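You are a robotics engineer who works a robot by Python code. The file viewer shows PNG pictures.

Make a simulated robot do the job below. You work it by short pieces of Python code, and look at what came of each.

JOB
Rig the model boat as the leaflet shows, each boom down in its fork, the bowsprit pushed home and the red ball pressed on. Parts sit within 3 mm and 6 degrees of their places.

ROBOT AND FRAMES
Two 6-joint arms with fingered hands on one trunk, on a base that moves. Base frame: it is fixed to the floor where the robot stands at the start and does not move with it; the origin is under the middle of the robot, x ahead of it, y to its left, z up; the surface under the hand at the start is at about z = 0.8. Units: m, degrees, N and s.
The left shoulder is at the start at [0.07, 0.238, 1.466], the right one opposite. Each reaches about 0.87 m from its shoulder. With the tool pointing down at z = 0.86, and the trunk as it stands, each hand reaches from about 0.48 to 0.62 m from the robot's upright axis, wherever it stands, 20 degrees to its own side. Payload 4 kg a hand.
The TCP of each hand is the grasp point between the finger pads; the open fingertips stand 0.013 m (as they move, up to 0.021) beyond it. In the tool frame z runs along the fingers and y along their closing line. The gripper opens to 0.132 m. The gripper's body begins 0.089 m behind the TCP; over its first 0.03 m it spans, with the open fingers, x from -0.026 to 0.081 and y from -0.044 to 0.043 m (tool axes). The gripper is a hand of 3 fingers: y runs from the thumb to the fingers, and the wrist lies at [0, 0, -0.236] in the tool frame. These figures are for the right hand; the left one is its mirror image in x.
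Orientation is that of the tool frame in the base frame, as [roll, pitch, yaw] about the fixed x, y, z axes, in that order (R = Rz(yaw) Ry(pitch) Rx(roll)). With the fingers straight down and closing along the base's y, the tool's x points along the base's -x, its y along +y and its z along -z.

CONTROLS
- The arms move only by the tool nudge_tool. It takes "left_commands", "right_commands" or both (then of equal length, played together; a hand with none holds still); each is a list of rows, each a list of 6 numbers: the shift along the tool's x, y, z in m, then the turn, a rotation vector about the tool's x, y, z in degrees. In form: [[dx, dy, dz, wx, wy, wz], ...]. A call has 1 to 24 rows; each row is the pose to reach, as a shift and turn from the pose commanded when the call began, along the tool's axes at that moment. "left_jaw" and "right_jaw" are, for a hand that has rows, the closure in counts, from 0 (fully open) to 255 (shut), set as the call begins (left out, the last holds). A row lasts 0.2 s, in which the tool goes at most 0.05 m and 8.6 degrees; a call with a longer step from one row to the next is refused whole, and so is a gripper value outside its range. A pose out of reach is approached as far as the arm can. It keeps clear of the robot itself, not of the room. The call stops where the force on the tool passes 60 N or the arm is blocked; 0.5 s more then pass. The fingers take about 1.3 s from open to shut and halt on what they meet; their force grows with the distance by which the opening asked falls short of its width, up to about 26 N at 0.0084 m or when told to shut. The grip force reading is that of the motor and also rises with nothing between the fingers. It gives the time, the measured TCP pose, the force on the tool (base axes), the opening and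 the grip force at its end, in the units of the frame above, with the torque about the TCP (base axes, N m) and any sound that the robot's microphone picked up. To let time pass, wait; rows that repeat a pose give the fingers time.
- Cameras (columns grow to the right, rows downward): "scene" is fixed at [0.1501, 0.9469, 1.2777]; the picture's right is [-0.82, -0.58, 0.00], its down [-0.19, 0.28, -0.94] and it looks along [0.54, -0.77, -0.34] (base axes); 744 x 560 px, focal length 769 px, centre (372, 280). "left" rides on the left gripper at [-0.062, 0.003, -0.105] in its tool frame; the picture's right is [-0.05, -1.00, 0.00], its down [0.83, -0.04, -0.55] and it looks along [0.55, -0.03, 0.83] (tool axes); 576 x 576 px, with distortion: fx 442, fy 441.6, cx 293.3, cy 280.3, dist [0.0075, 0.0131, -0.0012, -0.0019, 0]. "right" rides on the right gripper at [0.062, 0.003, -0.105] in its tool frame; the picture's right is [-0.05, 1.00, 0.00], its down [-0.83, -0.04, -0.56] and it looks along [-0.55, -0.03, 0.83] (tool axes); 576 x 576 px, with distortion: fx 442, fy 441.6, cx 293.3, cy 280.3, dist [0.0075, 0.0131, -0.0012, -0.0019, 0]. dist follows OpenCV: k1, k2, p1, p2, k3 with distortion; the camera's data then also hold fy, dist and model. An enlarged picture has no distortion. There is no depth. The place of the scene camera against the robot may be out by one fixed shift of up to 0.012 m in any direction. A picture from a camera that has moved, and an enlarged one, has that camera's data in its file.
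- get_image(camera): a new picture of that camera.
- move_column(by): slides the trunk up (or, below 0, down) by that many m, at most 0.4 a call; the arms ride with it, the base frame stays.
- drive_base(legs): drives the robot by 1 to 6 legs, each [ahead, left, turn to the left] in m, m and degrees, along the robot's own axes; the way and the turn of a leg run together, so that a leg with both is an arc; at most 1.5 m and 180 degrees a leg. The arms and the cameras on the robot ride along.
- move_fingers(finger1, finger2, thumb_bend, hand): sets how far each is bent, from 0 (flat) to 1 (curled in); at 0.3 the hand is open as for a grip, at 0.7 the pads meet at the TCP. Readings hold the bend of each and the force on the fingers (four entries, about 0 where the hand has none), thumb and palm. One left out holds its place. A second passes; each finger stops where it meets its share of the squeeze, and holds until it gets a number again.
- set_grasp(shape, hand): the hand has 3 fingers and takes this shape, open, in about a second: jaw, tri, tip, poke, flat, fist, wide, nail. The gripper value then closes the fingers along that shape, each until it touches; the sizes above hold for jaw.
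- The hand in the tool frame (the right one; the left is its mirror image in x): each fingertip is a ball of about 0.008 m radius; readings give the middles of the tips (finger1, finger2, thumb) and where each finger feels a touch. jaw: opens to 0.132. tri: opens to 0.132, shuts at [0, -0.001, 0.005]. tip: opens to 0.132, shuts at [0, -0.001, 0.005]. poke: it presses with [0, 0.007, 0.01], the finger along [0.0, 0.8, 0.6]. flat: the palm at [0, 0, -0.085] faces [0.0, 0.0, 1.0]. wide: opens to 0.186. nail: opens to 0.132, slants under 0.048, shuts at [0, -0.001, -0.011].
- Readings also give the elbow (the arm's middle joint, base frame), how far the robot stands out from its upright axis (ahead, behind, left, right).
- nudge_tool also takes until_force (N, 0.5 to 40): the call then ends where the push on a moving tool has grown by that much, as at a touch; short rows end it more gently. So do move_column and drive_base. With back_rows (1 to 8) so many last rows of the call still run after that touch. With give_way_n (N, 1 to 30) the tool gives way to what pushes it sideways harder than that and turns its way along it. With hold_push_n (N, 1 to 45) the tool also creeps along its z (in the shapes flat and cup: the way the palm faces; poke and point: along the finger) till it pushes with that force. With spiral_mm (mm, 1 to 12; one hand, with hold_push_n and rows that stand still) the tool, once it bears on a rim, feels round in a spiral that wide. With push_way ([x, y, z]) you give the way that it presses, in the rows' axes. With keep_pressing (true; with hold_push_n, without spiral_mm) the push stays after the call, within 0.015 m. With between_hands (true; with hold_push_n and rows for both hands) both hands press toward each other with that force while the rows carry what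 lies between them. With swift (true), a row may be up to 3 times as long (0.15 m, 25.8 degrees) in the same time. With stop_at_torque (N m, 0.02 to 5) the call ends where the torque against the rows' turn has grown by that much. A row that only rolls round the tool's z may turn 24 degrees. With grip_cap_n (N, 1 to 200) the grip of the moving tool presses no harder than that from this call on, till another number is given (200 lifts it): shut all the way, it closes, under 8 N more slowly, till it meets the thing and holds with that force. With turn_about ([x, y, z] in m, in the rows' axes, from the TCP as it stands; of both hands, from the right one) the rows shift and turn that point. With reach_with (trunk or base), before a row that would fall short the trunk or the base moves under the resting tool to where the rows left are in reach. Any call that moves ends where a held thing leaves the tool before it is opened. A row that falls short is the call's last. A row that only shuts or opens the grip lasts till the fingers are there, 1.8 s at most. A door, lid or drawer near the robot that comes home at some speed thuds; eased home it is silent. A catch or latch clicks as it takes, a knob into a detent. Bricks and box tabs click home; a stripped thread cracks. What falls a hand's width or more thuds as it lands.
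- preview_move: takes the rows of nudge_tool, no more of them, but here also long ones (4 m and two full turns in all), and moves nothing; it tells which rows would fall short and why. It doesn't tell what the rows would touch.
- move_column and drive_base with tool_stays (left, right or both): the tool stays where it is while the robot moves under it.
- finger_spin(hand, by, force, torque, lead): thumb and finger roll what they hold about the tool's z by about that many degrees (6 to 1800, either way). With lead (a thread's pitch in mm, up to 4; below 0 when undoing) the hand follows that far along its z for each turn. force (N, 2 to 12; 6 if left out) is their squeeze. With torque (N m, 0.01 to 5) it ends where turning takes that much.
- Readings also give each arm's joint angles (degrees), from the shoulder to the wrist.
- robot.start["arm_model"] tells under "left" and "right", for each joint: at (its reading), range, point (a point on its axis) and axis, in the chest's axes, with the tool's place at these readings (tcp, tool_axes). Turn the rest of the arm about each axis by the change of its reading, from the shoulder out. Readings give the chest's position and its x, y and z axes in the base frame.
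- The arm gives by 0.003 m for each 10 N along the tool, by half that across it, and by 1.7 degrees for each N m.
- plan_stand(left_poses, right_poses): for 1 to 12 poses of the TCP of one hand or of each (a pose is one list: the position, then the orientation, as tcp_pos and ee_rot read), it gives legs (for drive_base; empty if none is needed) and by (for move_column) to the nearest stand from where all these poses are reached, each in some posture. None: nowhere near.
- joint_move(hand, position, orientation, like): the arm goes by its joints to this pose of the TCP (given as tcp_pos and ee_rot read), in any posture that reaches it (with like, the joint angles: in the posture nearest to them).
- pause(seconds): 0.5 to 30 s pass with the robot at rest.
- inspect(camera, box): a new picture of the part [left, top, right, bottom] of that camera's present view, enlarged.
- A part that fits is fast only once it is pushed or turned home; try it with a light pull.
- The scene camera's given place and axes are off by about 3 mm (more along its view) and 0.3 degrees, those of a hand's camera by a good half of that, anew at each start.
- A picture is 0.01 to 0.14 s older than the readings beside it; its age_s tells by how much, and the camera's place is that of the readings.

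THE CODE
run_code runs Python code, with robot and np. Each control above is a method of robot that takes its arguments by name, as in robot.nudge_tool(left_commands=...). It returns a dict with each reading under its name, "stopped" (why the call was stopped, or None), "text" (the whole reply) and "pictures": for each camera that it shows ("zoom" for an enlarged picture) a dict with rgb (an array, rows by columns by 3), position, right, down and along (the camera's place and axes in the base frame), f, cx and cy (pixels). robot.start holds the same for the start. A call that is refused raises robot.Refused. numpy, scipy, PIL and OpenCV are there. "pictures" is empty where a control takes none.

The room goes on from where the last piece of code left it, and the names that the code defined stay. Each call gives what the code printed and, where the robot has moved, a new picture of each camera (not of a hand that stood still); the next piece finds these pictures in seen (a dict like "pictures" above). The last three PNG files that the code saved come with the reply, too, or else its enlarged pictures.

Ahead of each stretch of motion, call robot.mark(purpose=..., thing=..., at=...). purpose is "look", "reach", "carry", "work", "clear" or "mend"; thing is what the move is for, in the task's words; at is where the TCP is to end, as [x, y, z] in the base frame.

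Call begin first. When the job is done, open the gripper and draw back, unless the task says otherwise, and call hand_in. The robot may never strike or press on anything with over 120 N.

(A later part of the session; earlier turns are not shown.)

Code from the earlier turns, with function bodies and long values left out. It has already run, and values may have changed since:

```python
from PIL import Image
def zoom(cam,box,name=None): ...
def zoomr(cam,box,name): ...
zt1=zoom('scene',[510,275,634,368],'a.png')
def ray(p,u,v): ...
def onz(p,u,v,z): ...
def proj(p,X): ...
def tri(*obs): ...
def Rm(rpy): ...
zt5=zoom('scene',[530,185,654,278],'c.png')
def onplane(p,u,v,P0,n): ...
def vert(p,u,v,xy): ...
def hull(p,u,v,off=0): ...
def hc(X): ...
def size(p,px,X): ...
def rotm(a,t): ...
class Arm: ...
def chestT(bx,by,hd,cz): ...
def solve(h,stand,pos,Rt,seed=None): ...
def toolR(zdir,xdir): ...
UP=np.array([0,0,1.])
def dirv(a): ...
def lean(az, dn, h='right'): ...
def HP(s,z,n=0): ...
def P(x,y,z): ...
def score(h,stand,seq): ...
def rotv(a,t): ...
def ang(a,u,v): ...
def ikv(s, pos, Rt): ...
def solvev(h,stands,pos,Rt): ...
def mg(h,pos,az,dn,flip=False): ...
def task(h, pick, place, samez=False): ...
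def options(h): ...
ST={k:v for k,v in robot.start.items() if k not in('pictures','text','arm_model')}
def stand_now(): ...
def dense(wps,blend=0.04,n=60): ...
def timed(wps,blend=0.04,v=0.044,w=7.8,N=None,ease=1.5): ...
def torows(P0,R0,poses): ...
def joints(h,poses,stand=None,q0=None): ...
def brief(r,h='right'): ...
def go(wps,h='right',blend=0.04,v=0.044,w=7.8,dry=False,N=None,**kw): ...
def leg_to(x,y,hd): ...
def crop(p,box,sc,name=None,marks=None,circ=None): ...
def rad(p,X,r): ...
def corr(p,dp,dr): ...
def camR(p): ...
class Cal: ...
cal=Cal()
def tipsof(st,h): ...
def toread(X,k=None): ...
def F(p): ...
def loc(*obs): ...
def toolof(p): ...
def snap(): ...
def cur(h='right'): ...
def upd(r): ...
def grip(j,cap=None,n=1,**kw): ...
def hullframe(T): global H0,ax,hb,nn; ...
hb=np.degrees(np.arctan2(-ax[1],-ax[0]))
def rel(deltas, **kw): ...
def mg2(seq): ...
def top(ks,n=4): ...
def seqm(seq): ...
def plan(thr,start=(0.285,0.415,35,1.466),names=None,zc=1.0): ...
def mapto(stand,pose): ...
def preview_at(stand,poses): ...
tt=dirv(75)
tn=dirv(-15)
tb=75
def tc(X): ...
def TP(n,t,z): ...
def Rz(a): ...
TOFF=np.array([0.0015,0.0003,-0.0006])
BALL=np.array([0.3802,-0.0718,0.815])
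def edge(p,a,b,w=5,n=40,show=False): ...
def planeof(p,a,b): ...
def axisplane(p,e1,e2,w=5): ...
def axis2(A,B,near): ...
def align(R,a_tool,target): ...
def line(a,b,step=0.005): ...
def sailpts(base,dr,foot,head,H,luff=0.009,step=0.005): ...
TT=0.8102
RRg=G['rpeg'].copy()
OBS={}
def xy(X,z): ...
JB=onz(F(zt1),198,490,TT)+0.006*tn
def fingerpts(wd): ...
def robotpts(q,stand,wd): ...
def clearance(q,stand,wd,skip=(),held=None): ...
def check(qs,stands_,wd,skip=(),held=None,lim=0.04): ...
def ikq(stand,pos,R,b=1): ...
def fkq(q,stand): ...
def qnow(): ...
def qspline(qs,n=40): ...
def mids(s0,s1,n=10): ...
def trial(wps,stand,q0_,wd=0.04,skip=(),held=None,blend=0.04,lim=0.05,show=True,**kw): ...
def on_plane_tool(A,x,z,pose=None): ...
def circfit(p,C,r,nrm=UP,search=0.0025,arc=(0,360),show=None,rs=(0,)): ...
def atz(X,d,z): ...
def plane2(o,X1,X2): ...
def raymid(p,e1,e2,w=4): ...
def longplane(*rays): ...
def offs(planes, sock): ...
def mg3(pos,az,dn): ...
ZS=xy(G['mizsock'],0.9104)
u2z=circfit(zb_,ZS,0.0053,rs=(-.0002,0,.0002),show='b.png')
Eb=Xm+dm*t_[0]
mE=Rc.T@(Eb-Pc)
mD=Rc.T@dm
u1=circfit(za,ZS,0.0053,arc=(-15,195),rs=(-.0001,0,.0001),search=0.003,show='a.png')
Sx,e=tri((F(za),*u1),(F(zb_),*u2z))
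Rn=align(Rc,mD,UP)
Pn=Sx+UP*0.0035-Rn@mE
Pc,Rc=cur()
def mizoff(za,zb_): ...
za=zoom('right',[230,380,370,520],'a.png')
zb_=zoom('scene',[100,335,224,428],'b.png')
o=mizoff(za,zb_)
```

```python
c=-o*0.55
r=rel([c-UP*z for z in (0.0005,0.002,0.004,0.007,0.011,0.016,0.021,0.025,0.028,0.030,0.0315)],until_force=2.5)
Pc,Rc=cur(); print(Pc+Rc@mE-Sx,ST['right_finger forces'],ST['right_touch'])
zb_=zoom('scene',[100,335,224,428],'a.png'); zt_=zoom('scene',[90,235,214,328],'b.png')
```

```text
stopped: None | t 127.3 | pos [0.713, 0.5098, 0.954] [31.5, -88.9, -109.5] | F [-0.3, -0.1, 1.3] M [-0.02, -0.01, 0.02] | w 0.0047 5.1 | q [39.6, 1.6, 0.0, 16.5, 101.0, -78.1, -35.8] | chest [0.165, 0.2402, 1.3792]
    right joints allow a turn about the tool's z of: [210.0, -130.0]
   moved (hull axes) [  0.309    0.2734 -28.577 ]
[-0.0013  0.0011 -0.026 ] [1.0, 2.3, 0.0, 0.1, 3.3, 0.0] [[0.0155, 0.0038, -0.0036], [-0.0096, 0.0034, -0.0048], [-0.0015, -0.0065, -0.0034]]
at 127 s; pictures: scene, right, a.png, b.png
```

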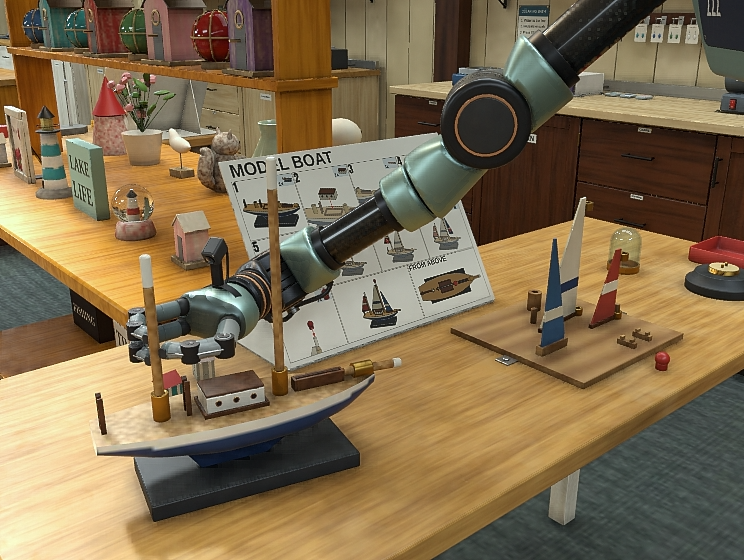

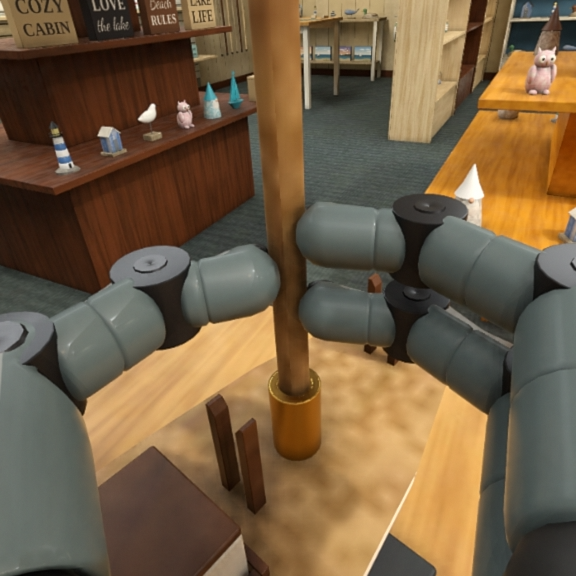

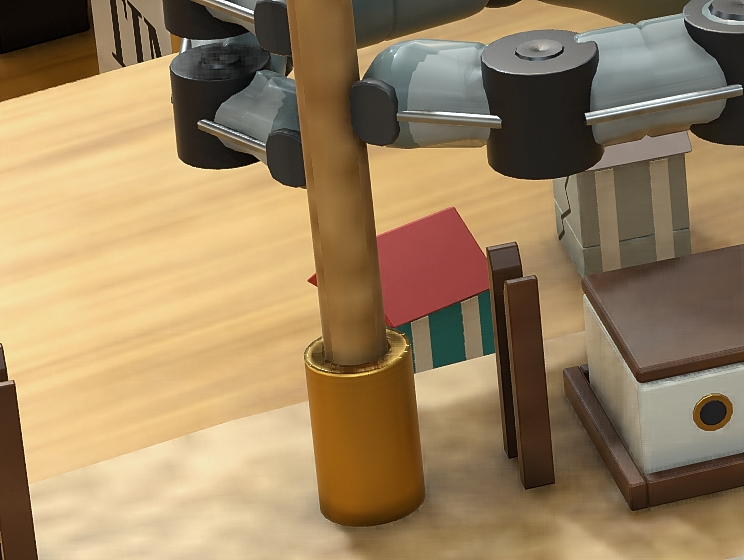

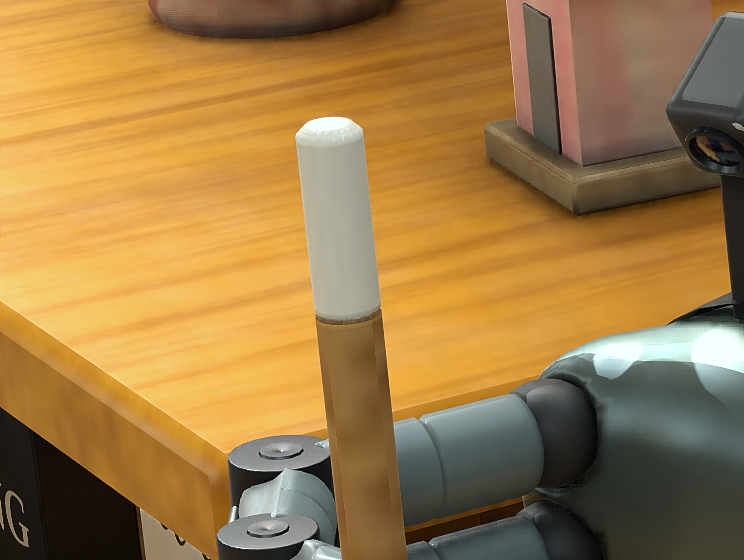

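```python
print('mizzen top',vert(F(zt_),328,124,Sx))
OBS['miz']=(line(xy(Sx,0.883),xy(Sx,1.053)),0.005); ZSx=Sx.copy()
waz=79.5; wd_=dirv(waz); WR=TP(0.5643,-0.027,TT); DN=20
def tcp_for(tip,R): return tip-R@(TOFF+np.array([0,0,0.005]))
Rw=lean(waz,DN); Pw=tcp_for(WR+wd_*0.029+UP*0.13,Rw)
bases=np.array([(bx,by,hd) for bx in np.arange(-0.12,0.25,0.03) for by in np.arange(0.08,0.44,0.04) for hd in range(-10,41,5) if bx*tn[0]+by*tn[1]<0.2])
czs=np.array([1.38,1.466]); stands=np.array([(*b,c) for b in bases for c in czs]); cache={}
K={}
K['whitepick']=[[(Pw,waz,DN),(Pw-0.06*Rw[:,2],waz,DN),(Pw-0.08*wd_+UP*0.09,waz,DN),(Pw+UP*0.06,waz,DN)]]
K['whiteplace']=[[(HP(0.016,1.29),hb,DN),(HP(0.016,1.04),hb,DN),(HP(0.09,1.07),hb,DN)]]
K['redpick']=[[(RRg+UP*0.062+tt*0.026,tb,68),(RRg+UP*0.15,tb,68)]]
K['redplace']=[[(HP(-0.11,1.13),hb,68),(HP(-0.11,0.972),hb,68)]]
K['jibpick']=[[(JB+UP*0.08-0.02*tt,tb,dn),(JB+UP*0.14-0.02*tt,tb,dn),(JB+UP*0.11-0.08*tt,tb,dn)] for dn in (25,40)]
K['jibplace']=[[(HP(0.075,1.0),hb,dn),(HP(0.075,0.963),hb,dn),(HP(0.13,1.0),hb,dn)] for dn in (25,40)]
K['ballpick']=[[(BALL+UP*0.005,a,55),(BALL+UP*0.06,a,55)] for a in (30,60,90)]
K['ballplace']=[[(HP(0.04,1.18),a,55),(HP(0.04,1.14),a,55)] for a in (15,30,45,60)]
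MM={k:np.array([seqm(s) for s in v]) for k,v in K.items()}; M={k:v.max(0) for k,v in MM.items()}
plan(12,start=(0.163,0.237,29,1.38)); plan(15,start=(0.163,0.237,29,1.38))
```

```text
mizzen top [0.7144 0.5069 1.0518]
thr 12 cost 7.2
   whitepick   [0.06 0.2  5.   1.38] 14 az 80 [ 10.  42.  50. 111. -94. -23.]
   whiteplace  [-0.03  0.36  5.    1.38] 13 az 61 [ 46.  -8.  87.  44. -81.  52.]
   redpick     [-0.03  0.36  5.    1.38] 13 az 75 [ 30.  44.  33.  59. -82. -21.]
   redplace    [ 0.    0.4  20.    1.38] 17 az 61 [ 59.  -6.  56.  10. -97.  56.]
   jibpick     [-0.09  0.28 15.    1.38] 22 az 75 [ 16.  40.  48.  92. -77. -11.]
   jibplace    [-0.09  0.28 15.    1.38] 22 az 61 [ 30.   2.  62.  58. -53.  23.]
   ballpick    [-0.09  0.28 15.    1.38] 13 az 90 [ -8.  47.  64.  89. -73. -19.]
   ballplace   [-0.09  0.28 15.    1.38] 15 az 60 [ 60.  -7.  59.  18. -91.  55.]
thr 15 cost 9.6
   whitepick   [ 0.    0.16 10.    1.38] 15 az 80 [ 14.  41.  45. 110. -91. -22.]
   whiteplace  [-0.09  0.24 15.    1.38] 15 az 61 [ 53.  -7.  71.  39. -69.  53.]
   redpick     [-0.09  0.24 10.    1.38] 19 az 75 [ 20.  40.  53.  60. -81.  -1.]
   redplace    [ 0.03  0.28 30.    1.38] 16 az 61 [ 57.  -7.  59.   6. -97.  66.]
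   jibpick     [-0.09  0.08 30.    1.38] 18 az 75 [ -9.  41.  70. 121. -54. -12.]
   jibplace    [-0.09  0.08 30.    1.38] 18 az 61 [ 33.  -1.  57.  46. -39.  36.]
   ballpick    [-0.09  0.08 30.    1.38] 19 az 30 [-41.  33. 111.  14. -34. 111.]
   ballplace   [-0.09  0.08 30.    1.38] 16 az 60 [ 69.  -7.  40.  11. -78.  67.]
at 127 s; pictures: none, as the robot has not moved
```

```python
SW=(0.05,0.2,5,1.379)
Pc,Rc=cur(); S_=stand_now(); q0=qnow()
qpre,m=ikq(SW,Pw-0.065*wd_+UP*0.115+0.02*tn,lean(waz,DN+4)); pm=fkq(qpre,S_); print(qpre,m,pm[0],np.degrees(np.arctan2(pm[1][1,2],pm[1][0,2])))
W1=[(Pc-0.03*Rc[:,2]+UP*0.02,Rc),(P(0.755,0.39,1.03),lean(100,5)),(P(0.735,0.22,1.06),lean(100,15)),pm]
ps,J=trial([cur()]+W1,S_,q0,wd=0.06,blend=[0.012,0.05,0.08],lim=0.07)
check(J[2:],S_,0.06,lim=0.05)
check([qpre],S_,0.132,lim=0.08)
check([qpre]*12,mids(S_,SW,12),0.132,lim=0.08)
W2=[fkq(qpre,SW),(Pw-0.07*Rw[:,2]+UP*0.01,Rw),(Pw-0.04*Rw[:,2],Rw)]
ps2,J2=trial(W2,SW,qpre,wd=0.03,blend=0.02)
check([ikq(SW,Pw,Rw)[0]],SW,0.026,skip=('white',))
print(robot.preview_move(right_commands=torows(*cur(),ps))['text'].split('\n')[0])
```

```text
[ 11.5914  55.8869  56.8751 119.2731 -97.4798 -11.6217] 17.520193955472664 [0.789  0.0594 1.0555] 103.5000000003322
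13 rows; min margin 17.5 max j2 56.0 max dq [ 7.  7. 16.  5.  7. 10.]
[[ 34.   2.  28. 100. -78. -29.  25.]
 [ 23.  10.  56. 100. -78. -11.  33.]
 [ 16.  21.  71. 104. -78.  -0.  37.]
 [  4.  42.  82. 118. -77.   2.  38.]
 [  2.  53.  76. 125. -82.  -4.  33.]
 [ 12.  56.  57. 119. -97. -12.  18.]]
  clearance mm: {'main': (13, 1), 'miz': (24, 0), 'hull': (35, 0), 'fittings': (37, 0), 'leaflet': (42, 12), 'jib': (58, 4)}
  clearance mm: {'main': (23, 0), 'leaflet': (42, 10)}
  clearance mm: {'leaflet': (36, 0)}
  clearance mm: {'leaflet': (36, 0), 'white': (43, 9), 'whiterings': (50, 9)}
5 rows; min margin 13.4 max j2 55.0 max dq [3. 4. 8. 4. 2. 6.]
[[  12.   55.   55.  119.  -98.  -13.   17.]
 [  12.   55.   55.  119.  -98.  -13.   17.]
 [  13.   52.   50.  116.  -99.  -18.   16.]
 [  15.   48.   42.  112. -102.  -24.   13.]
 [  16.   45.   40.  110. -100.  -26.   15.]
 [  16.   44.   41.  110.  -99.  -26.   16.]]
  clearance mm: {'whiterings': (12, 3), 'white': (14, 4), 'red': (22, 4), 'redrings': (27, 4)}
  clearance mm: {'red': (13, 0), 'redrings': (23, 0), 'whiterings': (24, 0)}
every row is in reach
at 127 s; pictures: scene
```

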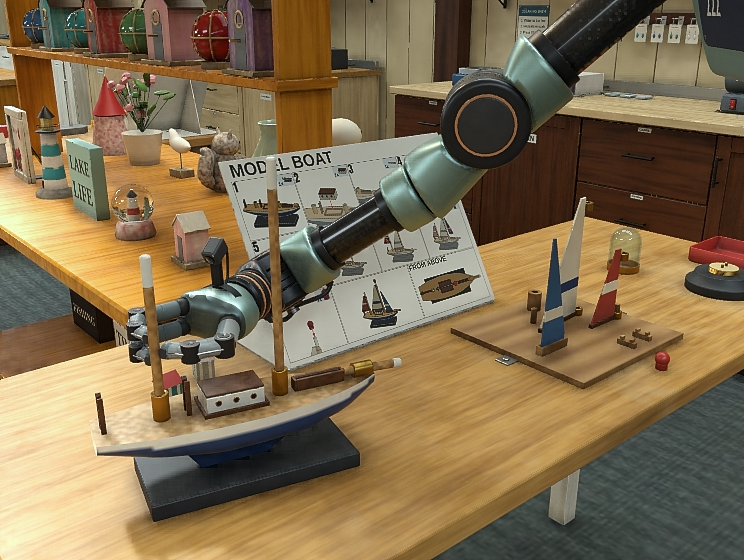

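```python
W1=[(Pc-0.022*Rc[:,2]+UP*0.015+0.002*Rc[:,1],Rc),(P(0.765,0.43,1.01),lean(102,3)),(P(0.745,0.22,1.06),lean(100,15)),pm]
ps,J=trial([cur()]+W1,S_,q0,wd=0.06,blend=[0.01,0.05,0.08],lim=0.07,v=0.04)
robot.mark(purpose='clear',thing='mizzen mast',at=pm[0].tolist())
r=grip(212)
r=go(W1,blend=[0.01,0.05,0.08],v=0.04)
zt_=zoom('scene',[90,235,214,328],'a.png')
if not r['stopped']:
    robot.mark(purpose='reach',thing='white sail',at=Pw.tolist())
    STAND=5
    r=upd(robot.drive_base(legs=[leg_to(*SW[:3])])); print(r['stopped'],ST['robot x, y, heading'])
    r=upd(robot.set_grasp(shape='jaw',hand='right')); brief(r)
```

```text
14 rows; min margin 17.5 max j2 56.0 max dq [ 5.  7. 12.  5.  6.  8.]
[[ 35.   2.  27. 100. -78. -30.  25.]
 [ 29.   9.  45.  99. -80. -15.  32.]
 [ 17.  24.  69. 105. -80.  -1.  35.]
 [  8.  37.  78. 113. -79.   2.  36.]
 [  4.  52.  73. 124. -84.  -4.  31.]
 [ 12.  56.  57. 119. -97. -12.  18.]]
  clearance mm: {'main': (21, 1), 'miz': (23, 0), 'hull': (35, 0), 'fittings': (36, 0), 'leaflet': (42, 13), 'jib': (61, 5)}
stopped: None | t 128.5 | pos [0.713, 0.5097, 0.9535] [32.1, -88.7, -109.9] | F [0.2, 0.6, -0.9] M [0.02, 0.04, -0.04] | w 0.0212 0.1 | q [39.5, 1.6, 0.0, 16.6, 101.0, -78.1, -35.7] | chest [0.1652, 0.2403, 1.3792]
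    right joints allow a turn about the tool's z of: [210.0, -130.0]
   fingers [0.0, 0.0, 0.0, 0.0, 0.1, 0.0] [[0.0125, 0.0194, -0.0109], [-0.0118, 0.0178, -0.0108], [0.0001, -0.0192, -0.0117]] [0.69, 0.7, 0.52]
stopped: None | t 132.5 | pos [0.7893, 0.0587, 1.0542] [-179.6, -66.0, 103.1] | F [-0.1, 0.0, 0.3] M [0.01, -0.05, -0.03] | w 0.022 0.1 | q [11.0, 56.3, 0.0, 57.2, 120.0, -97.0, -11.6] | chest [0.166, 0.2378, 1.3797]
    right joints allow a turn about the tool's z of: [180.0, -160.0]
None [0.05, 0.1952, 5.1]
stopped: None | t 135.2 | pos [0.5476, -0.2174, 1.0554] [-179.6, -65.9, 79.0] | F [0.0, -0.1, 0.3] M [-0.01, -0.02, 0.0] | w 0.1295 0.0 | q [11.0, 56.3, 0.0, 57.2, 120.0, -97.0, -11.6] | chest [0.0518, 0.1988, 1.3798]
at 135 s; pictures: scene, right, left, a.png
```

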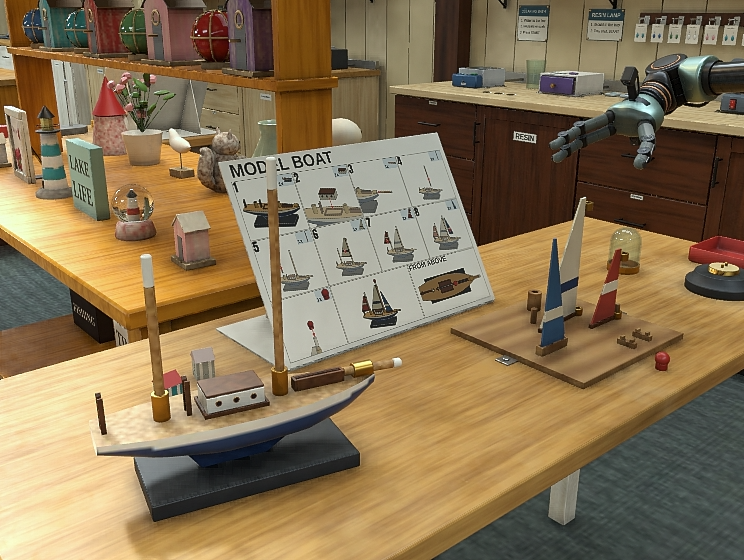

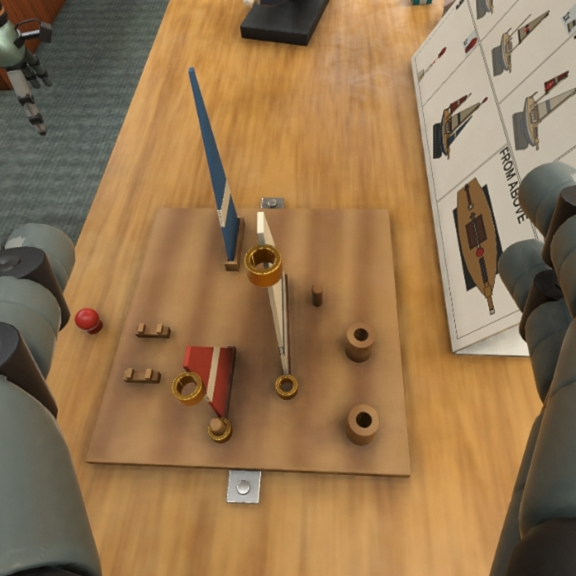

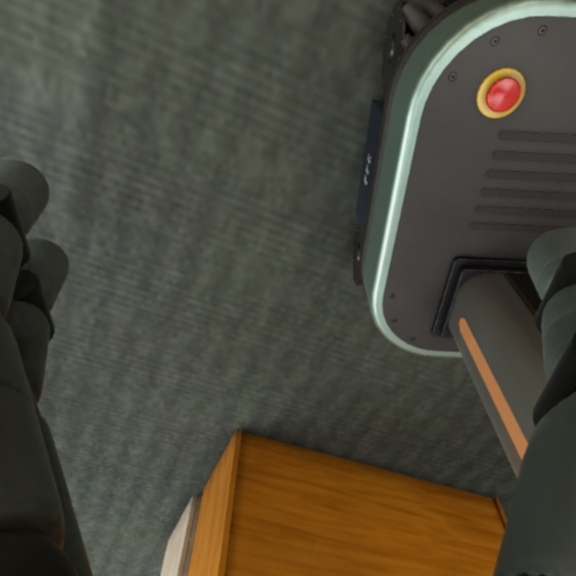

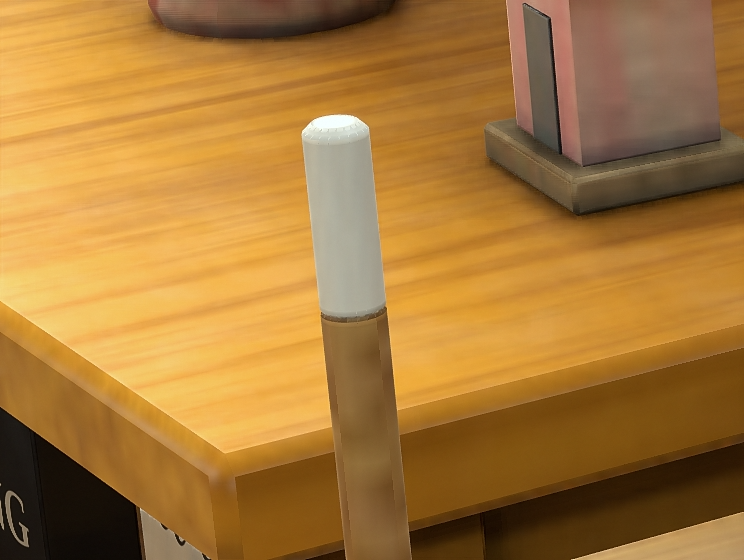

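```python
R25=snap()
z25a=zoom('right',[190,195,400,405],'a.png')
z25b=zoom('right',[150,330,280,460],'b.png')
z25c=zoom('right',[110,55,335,280],'c.png')
```

```text
at 135 s; pictures: a.png, b.png, c.png
```

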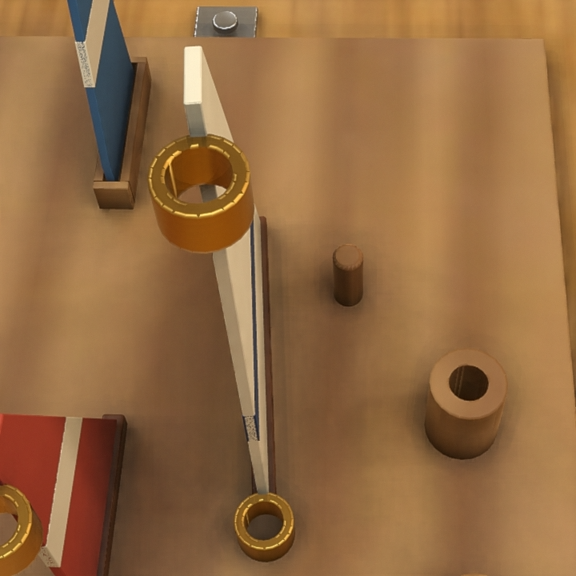

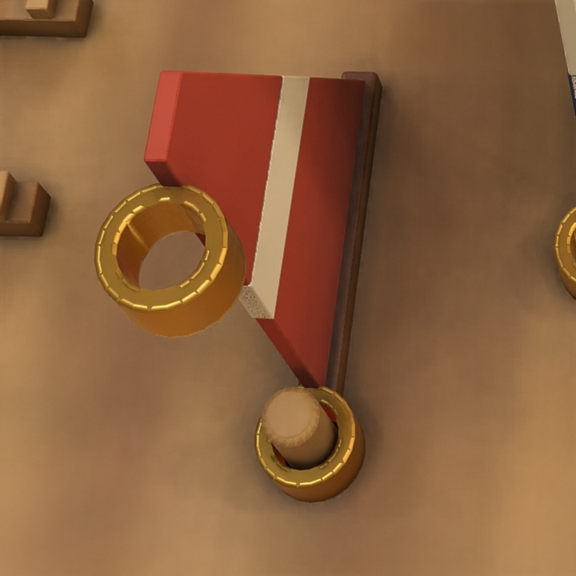

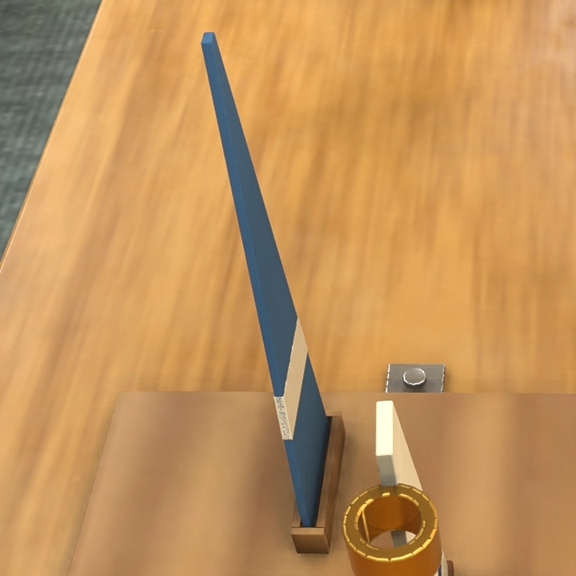

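```python
cal.add('wringU',z25a,199,176); cal.add('wringL',z25a,265,521); cal.add('peg',z25a,348,256); cal.add('rpeg',z25b,292,415); cal.add('mizhold',z25a,468,383); cal.add('traycorner',z25a,544,39)
cal.add('rhead',z25b,146,160); cal.add('whead',z25a,184,101)
for n,ob in {'rringU':[(zt5,567,409),(z25b,161,247)],'rheadA':[(zt5,517,390),(z25b,172,71)],'jibtop':[(zt5,149,322),(z25c,208,37)]}.items():
    for o_ in ob: cal.add(n,*o_)
cal.solve(0.001,False); G={k:toread(v[0]) for k,v in cal.err.items()}
for k in('wringU','wringL','whead','wheadA','rringU','rhead','rheadA','rpeg','jibtop'): print(k,tc(G[k]),[float(e) for e in cal.err[k][1]])
print('white boom',tc(onz(F(z25a),263,216,0.8162)),'head aft',tc(onz(F(z25a),194,47,1.0005)),tc(onz(F(z25a),192,102,1.0005)))
print('red low ring',tc(onz(F(z25b),307,438,0.8215)),'boom end',tc(onz(F(z25b),360,72,0.8162)),'head',tc(onz(F(z25b),156,161,0.9255)))
print('jib: stripe front',tc(loc((zt1,314,185),(z25c,275,397))),'foot',tc(onz(F(z25c),309,526,0.8235)),'holder end',tc(onz(F(z25c),309,529,0.8235)),tc(onz(F(z25c),341,413,0.8235)))
S_=stand_now(); q0=qnow(); Pc,Rc=cur()
WR=xy((G['wringU']+G['wringL'])/2,TT); Pw=tcp_for(WR+wd_*0.029+UP*0.13,Rw)
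W2=[(Pw-0.08*Rw[:,2]+UP*0.02+0.004*tn,Rw),(Pw-0.045*Rw[:,2],Rw)]
ps2,J2=trial([cur()]+W2,S_,q0,wd=0.03,blend=0.02,v=0.02)
print([round(min(clearance(J2[i,:6],S_,w_).values())*1000) for i,w_ in zip(range(len(J2)),[0.125,0.105,0.085,0.065,0.045,0.03,0.026,0.026,0.026,0.026])])
```

```text
cost 54.9 scene [ 5.6 -9.4 -9.5] [-0.18 -0.01  0.03] hand [-0.1  0.5  0. ] [ 0.09 -0.12 -0.11] odo [ 0.1  0.6  0.2 -0.2  0.7 -0.2  0.1  0.7 -0.6  0.  -0.   0.  -0.6 -0.5  0.  -0.   0.   0.   0.   0.   0.   0.   0.  -0.  -0.   0.  -0.   0.   0.
 -0.  -0.  -0.   0.  -0.  -0.   0. ]
wringU [ 0.5649 -0.0255  0.9914] [1.0, 0.6, 0.4]
wringL [ 0.5648 -0.0254  0.8218] [0.8, 0.3, 0.5]
whead [ 0.5631 -0.0164  1.0003] [0.4, 0.1, 0.3]
wheadA [ 0.5624 -0.0042  1.0003] [0.1, 0.1]
rringU [ 0.5168 -0.0601  0.9163] [0.5, 0.5]
rhead [ 0.5164 -0.0516  0.9253] [0.5, 0.2, 0.3]
rheadA [ 0.5176 -0.0395  0.9252] [0.5, 0.5]
rpeg [ 0.5175 -0.0599  0.8341] [0.1, 0.2, 0.3, 0.3]
jibtop [0.5003 0.1379 0.9803] [0.1, 0.1]
white boom [0.5574 0.0813 0.8162] head aft [ 0.5635 -0.0053  1.0005] [ 0.5643 -0.017   1.0005]
red low ring [ 0.5175 -0.0601  0.8215] boom end [0.5166 0.0084 0.8162] head [ 0.5175 -0.0519  0.9255]
jib: stripe front [0.5027 0.1044 0.8761] foot [0.5067 0.09   0.8235] holder end [0.5069 0.0887 0.8235] [0.5121 0.1427 0.8235]
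8 rows; min margin 13.3 max j2 56.0 max dq [2. 2. 5. 2. 2. 4.]
[[  10.   56.   58.  120.  -96.  -12.   19.]
 [  11.   54.   54.  119.  -98.  -15.   17.]
 [  12.   52.   50.  117.  -99.  -18.   16.]
 [  16.   48.   41.  112. -102.  -24.   13.]
 [  16.   46.   41.  111. -101.  -25.   14.]
 [  15.   44.   42.  110.  -99.  -25.   16.]]
  clearance mm: {'whiterings': (12, 6), 'white': (17, 7), 'red': (24, 7), 'redrings': (29, 7)}
[71, 58, 46, 37, 28, 16, 11, 12]
at 135 s; pictures: none, as the robot has not moved
```

```python
print(W2, Pw)
print(cur())
print(OBS.keys())
```

```text
[(array([ 0.5333, -0.2217,  0.9877]), array([[ 0.0623,  0.9833,  0.1712],
       [ 0.3363, -0.1822,  0.924 ],
       [ 0.9397,  0.    , -0.342 ]])), (array([ 0.5355, -0.1884,  0.9557]), array([[ 0.0623,  0.9833,  0.1712],
       [ 0.3363, -0.1822,  0.924 ],
       [ 0.9397,  0.    , -0.342 ]]))] [ 0.5432 -0.1468  0.9403]
(array([ 0.5475, -0.2166,  1.0544]), array([[ 0.078 ,  0.9825,  0.169 ],
       [ 0.3991, -0.1861,  0.8978],
       [ 0.9136, -0.0026, -0.4066]]))
dict_keys(['main', 'holders', 'white', 'whiterings', 'red', 'redrings', 'jib', 'ball', 'dome', 'disc', 'leaflet', 'hull', 'fittings', 'miz'])
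at 135 s; pictures: none, as the robot has not moved
```

```python
ps_=robot.get_image(camera='scene')['pictures']['scene']; Image.fromarray(ps_['rgb']).save('s.png')
p=snap(); Image.fromarray(p['rgb']).save('r.png')
print(ST.keys()); print(ST['right_joint angles'], ST['robot x, y, heading'])
```

```text
dict_keys(['stopped', 'time_s', 'left_tcp_pos', 'left_ee_rot', 'left_ft_force', 'left_moment', 'left_width', 'left_finger_force', 'left_shape', 'left_bend', 'left_finger forces', 'left_fingertips', 'left_joint angles', 'left_elbow', 'right_tcp_pos', 'right_ee_rot', 'right_ft_force', 'right_moment', 'right_width', 'right_finger_force', 'right_shape', 'right_bend', 'right_finger forces', 'right_fingertips', 'right_joint angles', 'right_elbow', 'trunk travel left (down, up)', 'robot x, y, heading', 'stands out', 'chest position', 'chest axes', "left joints allow a turn about the tool's z of", "right joints allow a turn about the tool's z of", 'left_mean force', 'right_mean force', 'right_touch', 'stopped in row 6 (right hand)', 'right hand out of reach, approached as far as the arm can', 'stopped in row 9 (right hand)', 'stopped in row 5 (right hand)', 'heard'])
[11.0, 56.3, 0.0, 57.2, 120.0, -97.0, -11.6] [0.0496, 0.195, 5.1]
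at 135 s; pictures: s.png, r.png
```

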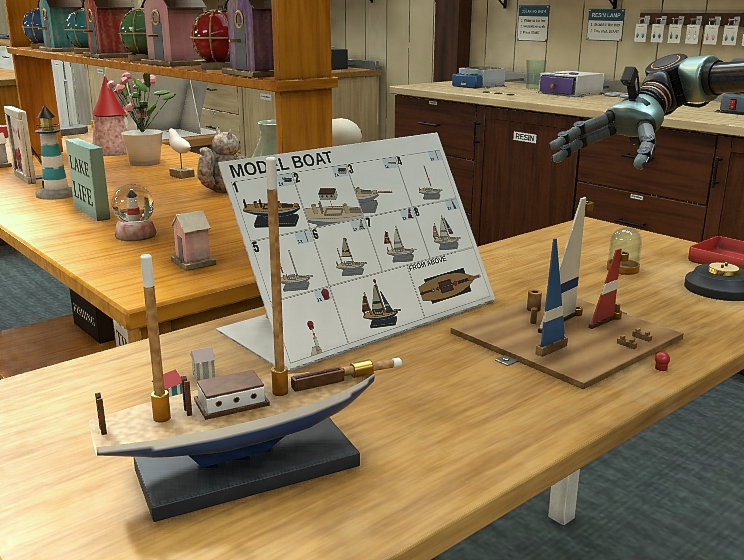

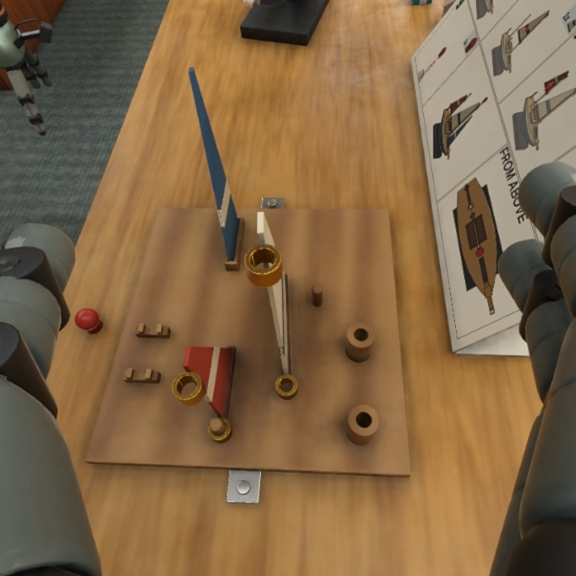

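```python
robot.mark(purpose='reach',thing='white sail',at=[float(x) for x in Pw])
r=go(W2,blend=0.02,v=0.02,right_jaw=205)
print(cur()[0], W2[-1][0])
```

```text
stopped: None | t 137.3 | pos [0.5357, -0.1877, 0.9555] [-180.0, -69.8, 79.6] | F [0.1, -0.1, 0.5] M [0.01, 0.02, 0.01] | w 0.0306 3.5 | q [16.9, 44.0, 0.0, 39.0, 109.0, -100.2, -26.5] | chest [0.0523, 0.1991, 1.3798]
    right joints allow a turn about the tool's z of: [190.0, -140.0]
[ 0.535  -0.187   0.9556] [ 0.5355 -0.1884  0.9557]
at 137 s; pictures: scene, right
```

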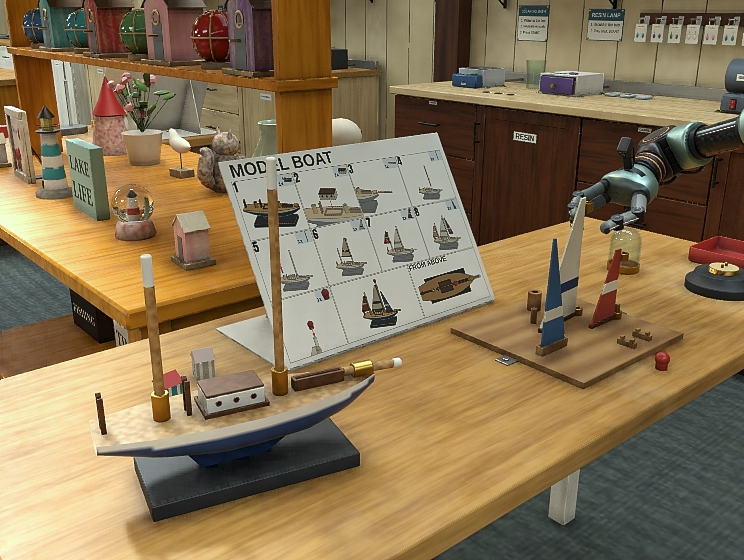

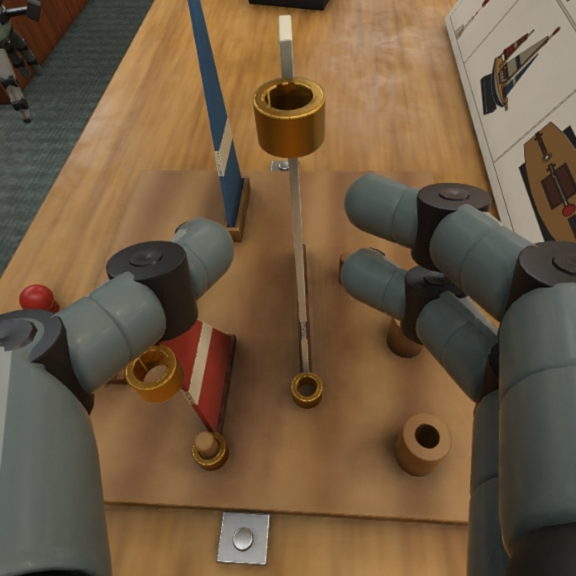

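```python
print(WR, wd_, RRg, JB)
p=snap()
zt=zoom('right',[230,5,350,165],'z1.png'); zb=zoom('right',[260,330,350,420],'z2.png')
for z_,zz in((zt,0.9914),(zb,0.8218)):
    print(proj(F(z_),[WR[0],WR[1],zz]))
zs=zoom('scene',[520,170,660,350],'z3.png')
```

```text
[ 0.539  -0.1708  0.8102] [0.1822 0.9833 0.    ] [ 0.4839 -0.1932  0.8102] [0.5258 0.0053 0.8102]
[290.2829 345.712 ]
[303.7518 375.0949]
at 137 s; pictures: z1.png, z2.png, z3.png
```

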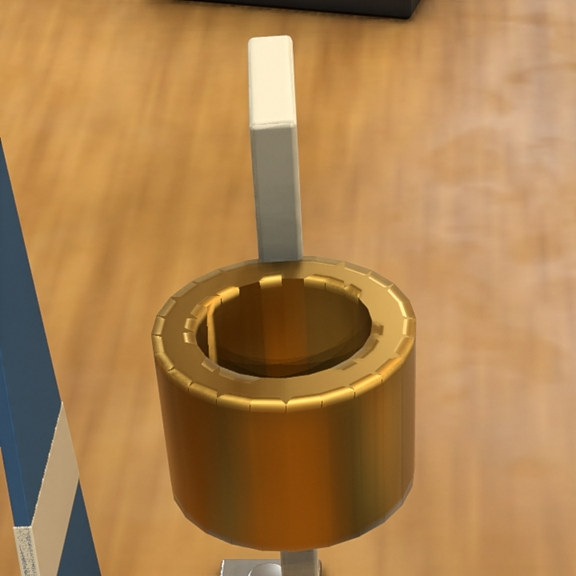

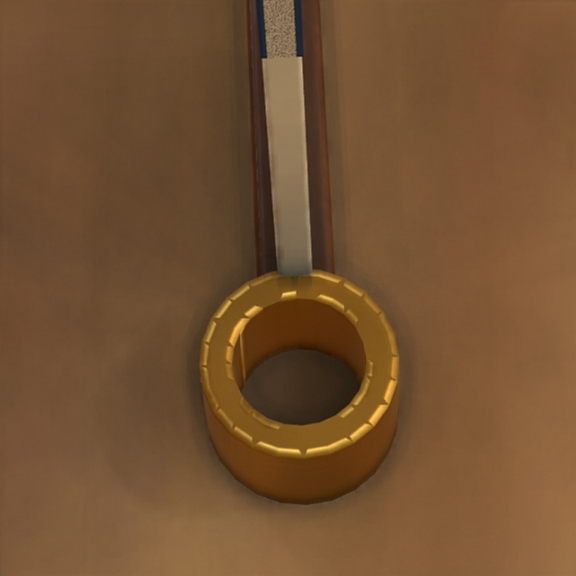

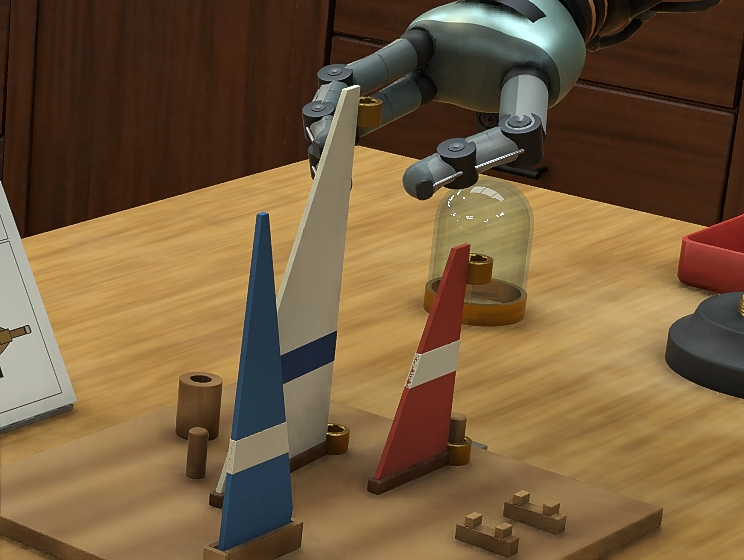

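```python
ct=circfit(zt,np.array([WR[0],WR[1],0.9914]),0.0082,arc=(0,360),rs=(0,0.0003,-0.0003),show='c1.png')
cb=circfit(zb,np.array([WR[0],WR[1],0.8218]),0.0082,arc=(0,360),rs=(0,0.0003,-0.0003),show='c2.png')
A=onz(F(zt),284,331,0.9914); B=onz(F(zb),300,363,0.8218)
print(A,B)
Pc,Rc=cur()
for X in (A,B,onz(F(zt),271,38,1.0003)): print(Rc.T@(X-Pc)*1000, Rw.T@(X-Pw)*1000)
print(ST['right_fingertips'], ST['right_bend'])
tips=np.array(ST['right_fingertips'])
print(proj(F(p),[Pc+Rc@t for t in tips]) if np.abs(tips).max()<0.1 else proj(F(p),tips))
```

```text
circ 4.82 [284.1 327.1] -0.0003
circ 4.36 [300.2 360.1] 0
[ 0.539  -0.169   0.9914] [ 0.539  -0.1696  0.8218]
[39.9151  0.8109  4.9433] [ 40.2812  -0.0976 -38.7484]
[-119.542     0.7989   62.7187] [-119.3026    0.0267   18.6759]
[55.3974  0.6419 21.325 ] [ 55.7267  -0.4123 -22.3341]
[[0.0114, 0.0216, 0.0051], [-0.0119, 0.0213, 0.0054], [0.0, -0.0263, 0.0041]] [0.62, 0.62, 0.6]
[[372.265  205.7879]
 [367.4386 277.5461]
 [201.826  252.1239]]
at 137 s; pictures: c1.png, c2.png
```

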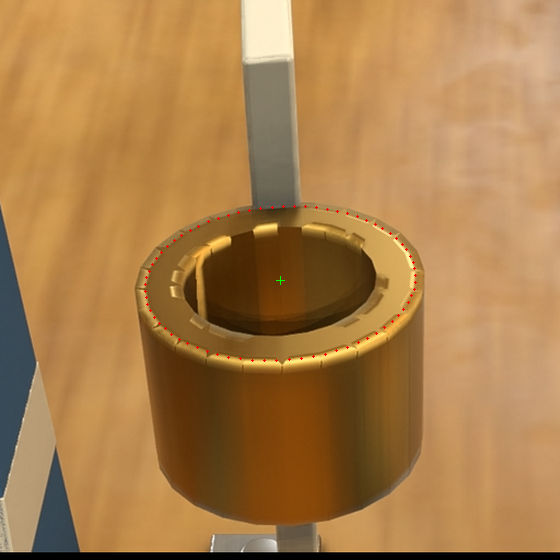

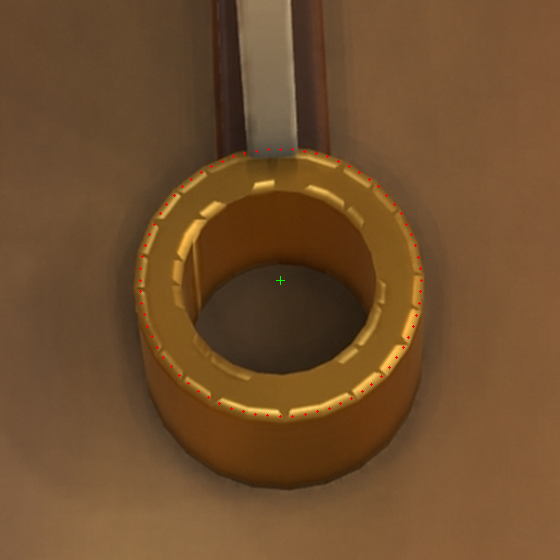

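```python
Pw2=Pw+0.0006*Rw[:,1]+0.001*wd_
r=go([(Pw2,Rw)],v=0.016)
print((Rw.T@(cur()[0]-Pw2))*1000, ST['right_finger forces'], ST['right_ft_force'])
zt=zoom('right',[180,130,420,370],'z1.png'); zs=zoom('scene',[520,170,660,350],'z3.png')
```

```text
stopped: None | t 138.7 | pos [0.5439, -0.1468, 0.9412] [-179.7, -70.0, 78.9] | F [1.0, 0.5, 0.0] M [0.02, 0.01, -0.02] | w 0.0251 0.0 | q [13.2, 40.8, 0.0, 46.7, 109.3, -94.4, -22.9] | chest [0.0519, 0.1989, 1.3802]
    right joints allow a turn about the tool's z of: [190.0, -150.0]
[ 0.7779 -1.1178 -1.3926] [0.0, 0.0, 0.0, 0.1, 0.0, 0.0] [1.0, 0.5, 0.0]
at 139 s; pictures: scene, right, z1.png, z3.png
```

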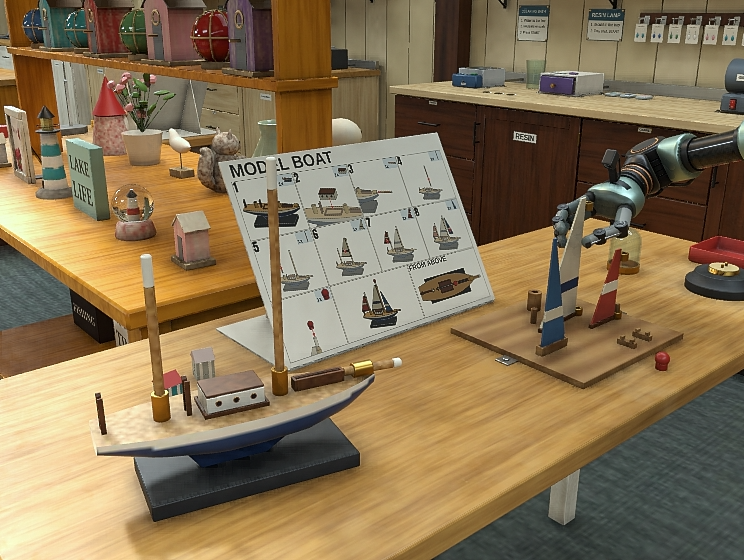

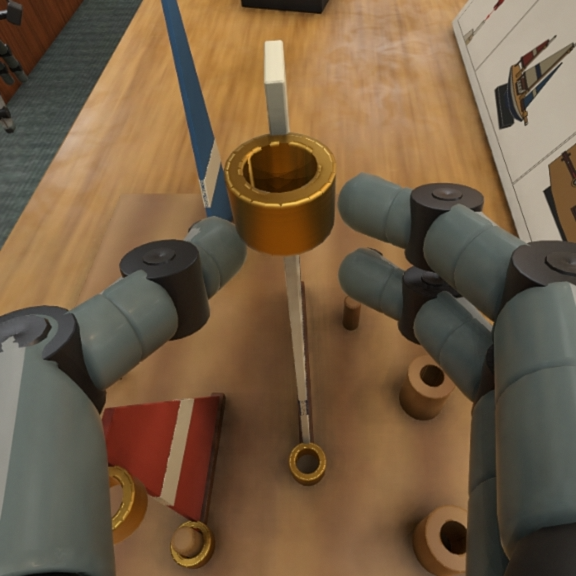

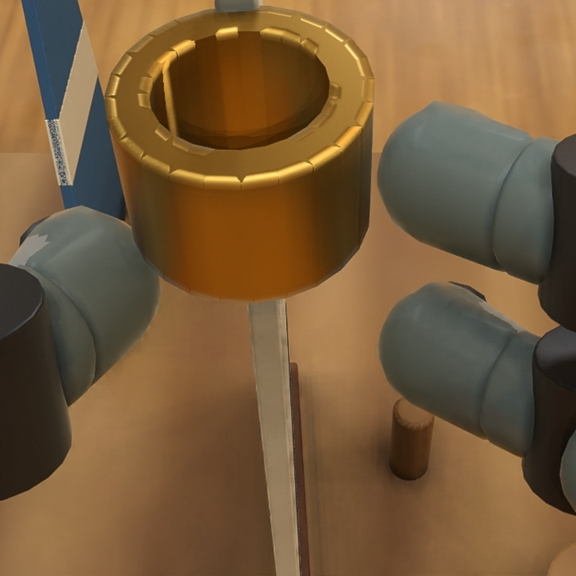

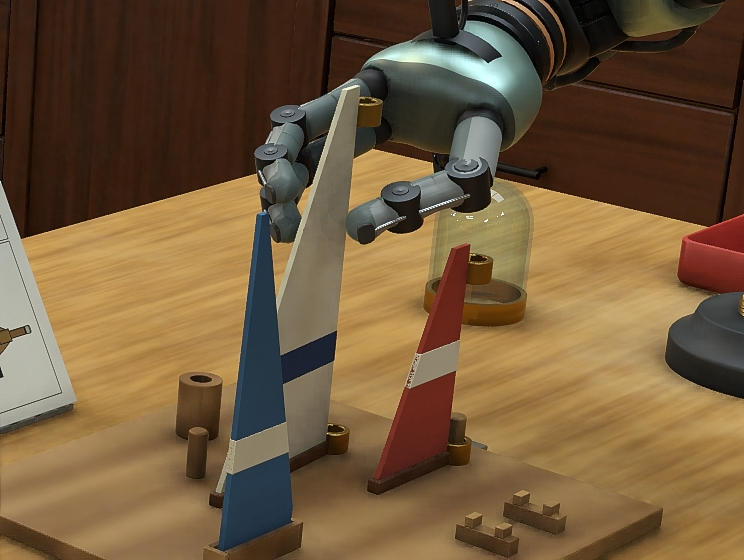

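```python
r=grip(255,15,n=2)
print(ST['right_touch'])
zt=zoom('right',[180,130,420,370],'z1.png'); zs=zoom('scene',[520,170,660,350],'z3.png')
```

```text
stopped: None | t 140.6 | pos [0.5438, -0.1473, 0.9413] [-179.8, -70.0, 79.0] | F [0.3, -0.3, -0.3] M [-0.03, 0.0, -0.02] | w 0.0007 15.0 | q [13.2, 40.9, 0.0, 46.7, 109.4, -94.4, -22.9] | chest [0.0518, 0.1987, 1.3802]
    right joints allow a turn about the tool's z of: [190.0, -150.0]
   fingers [6.2, 6.5, 0.0, 0.1, 12.6, 0.0] [[0.0112, 0.0055, 0.0048], [-0.0121, 0.0065, 0.0044], [-0.0002, -0.008, 0.0034]] [0.71, 0.71, 0.69]
[[0.0121, 0.0013, 0.0041], [-0.0108, 0.0002, 0.0052], [-0.0002, -0.0023, 0.0036]]
at 141 s; pictures: scene, right, z1.png, z3.png
```

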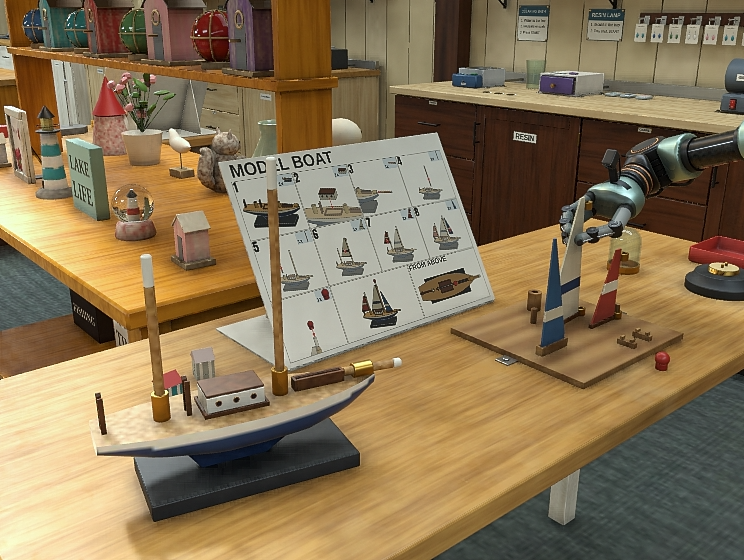

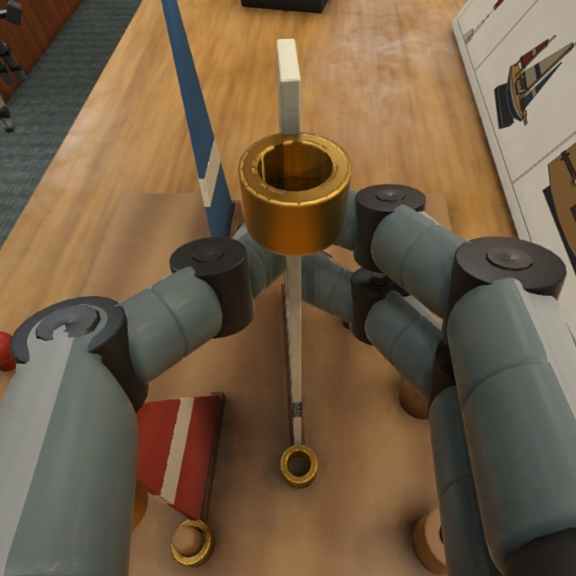

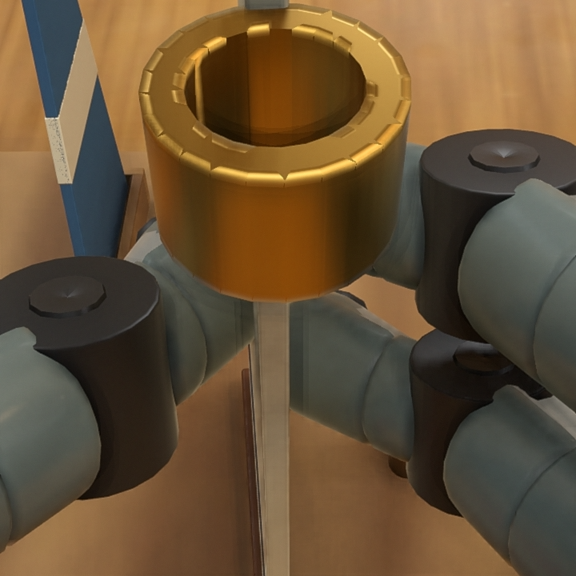

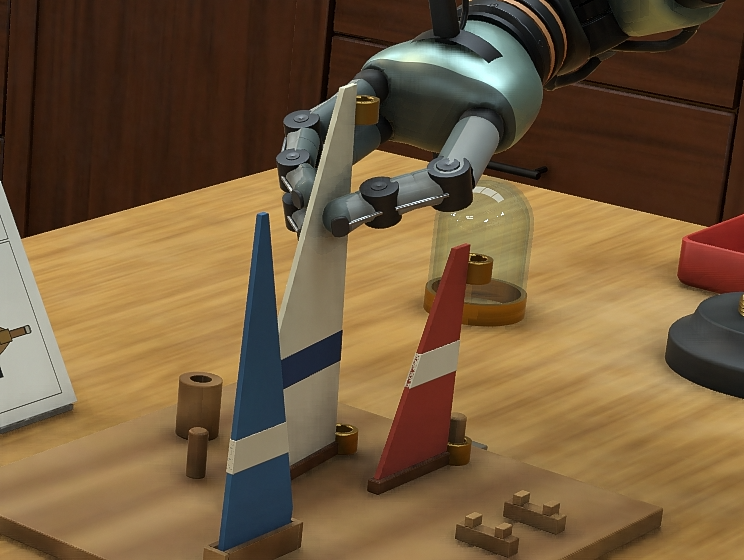

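```python
robot.mark(purpose='carry',thing='white sail',at=[0.648,0.41,1.04])
r=rel([(0,0,0.003),(0,0,0.008),(0,0,0.016),(0,0,0.028),(0,0,0.042),(0,0,0.055)])
print(ST['right_touch'],ST['right_finger forces'])
zt=zoom('right',[220,20,380,260],'z1.png'); zb=zoom('right',[250,410,350,510],'z2.png'); zs=zoom('scene',[520,130,660,330],'z3.png')
```

```text
stopped: None | t 142.2 | pos [0.5447, -0.1496, 0.9963] [-179.6, -70.5, 78.9] | F [-0.7, -0.3, 0.3] M [0.0, -0.02, 0.02] | w 0.0007 14.9 | q [7.2, 47.1, 0.0, 60.5, 117.7, -91.1, -14.1] | chest [0.0515, 0.1986, 1.3802]
    right joints allow a turn about the tool's z of: [180.0, -150.0]
   moved (hull axes) [-0.5458  1.5972 53.3787]
[[0.011, 0.0014, 0.0044], [-0.0104, 0.0012, 0.0047], [0.0007, -0.0028, 0.0043]] [6.2, 6.4, 0.1, 0.1, 12.5, 0.0]
at 142 s; pictures: scene, right, z1.png, z2.png, z3.png
```

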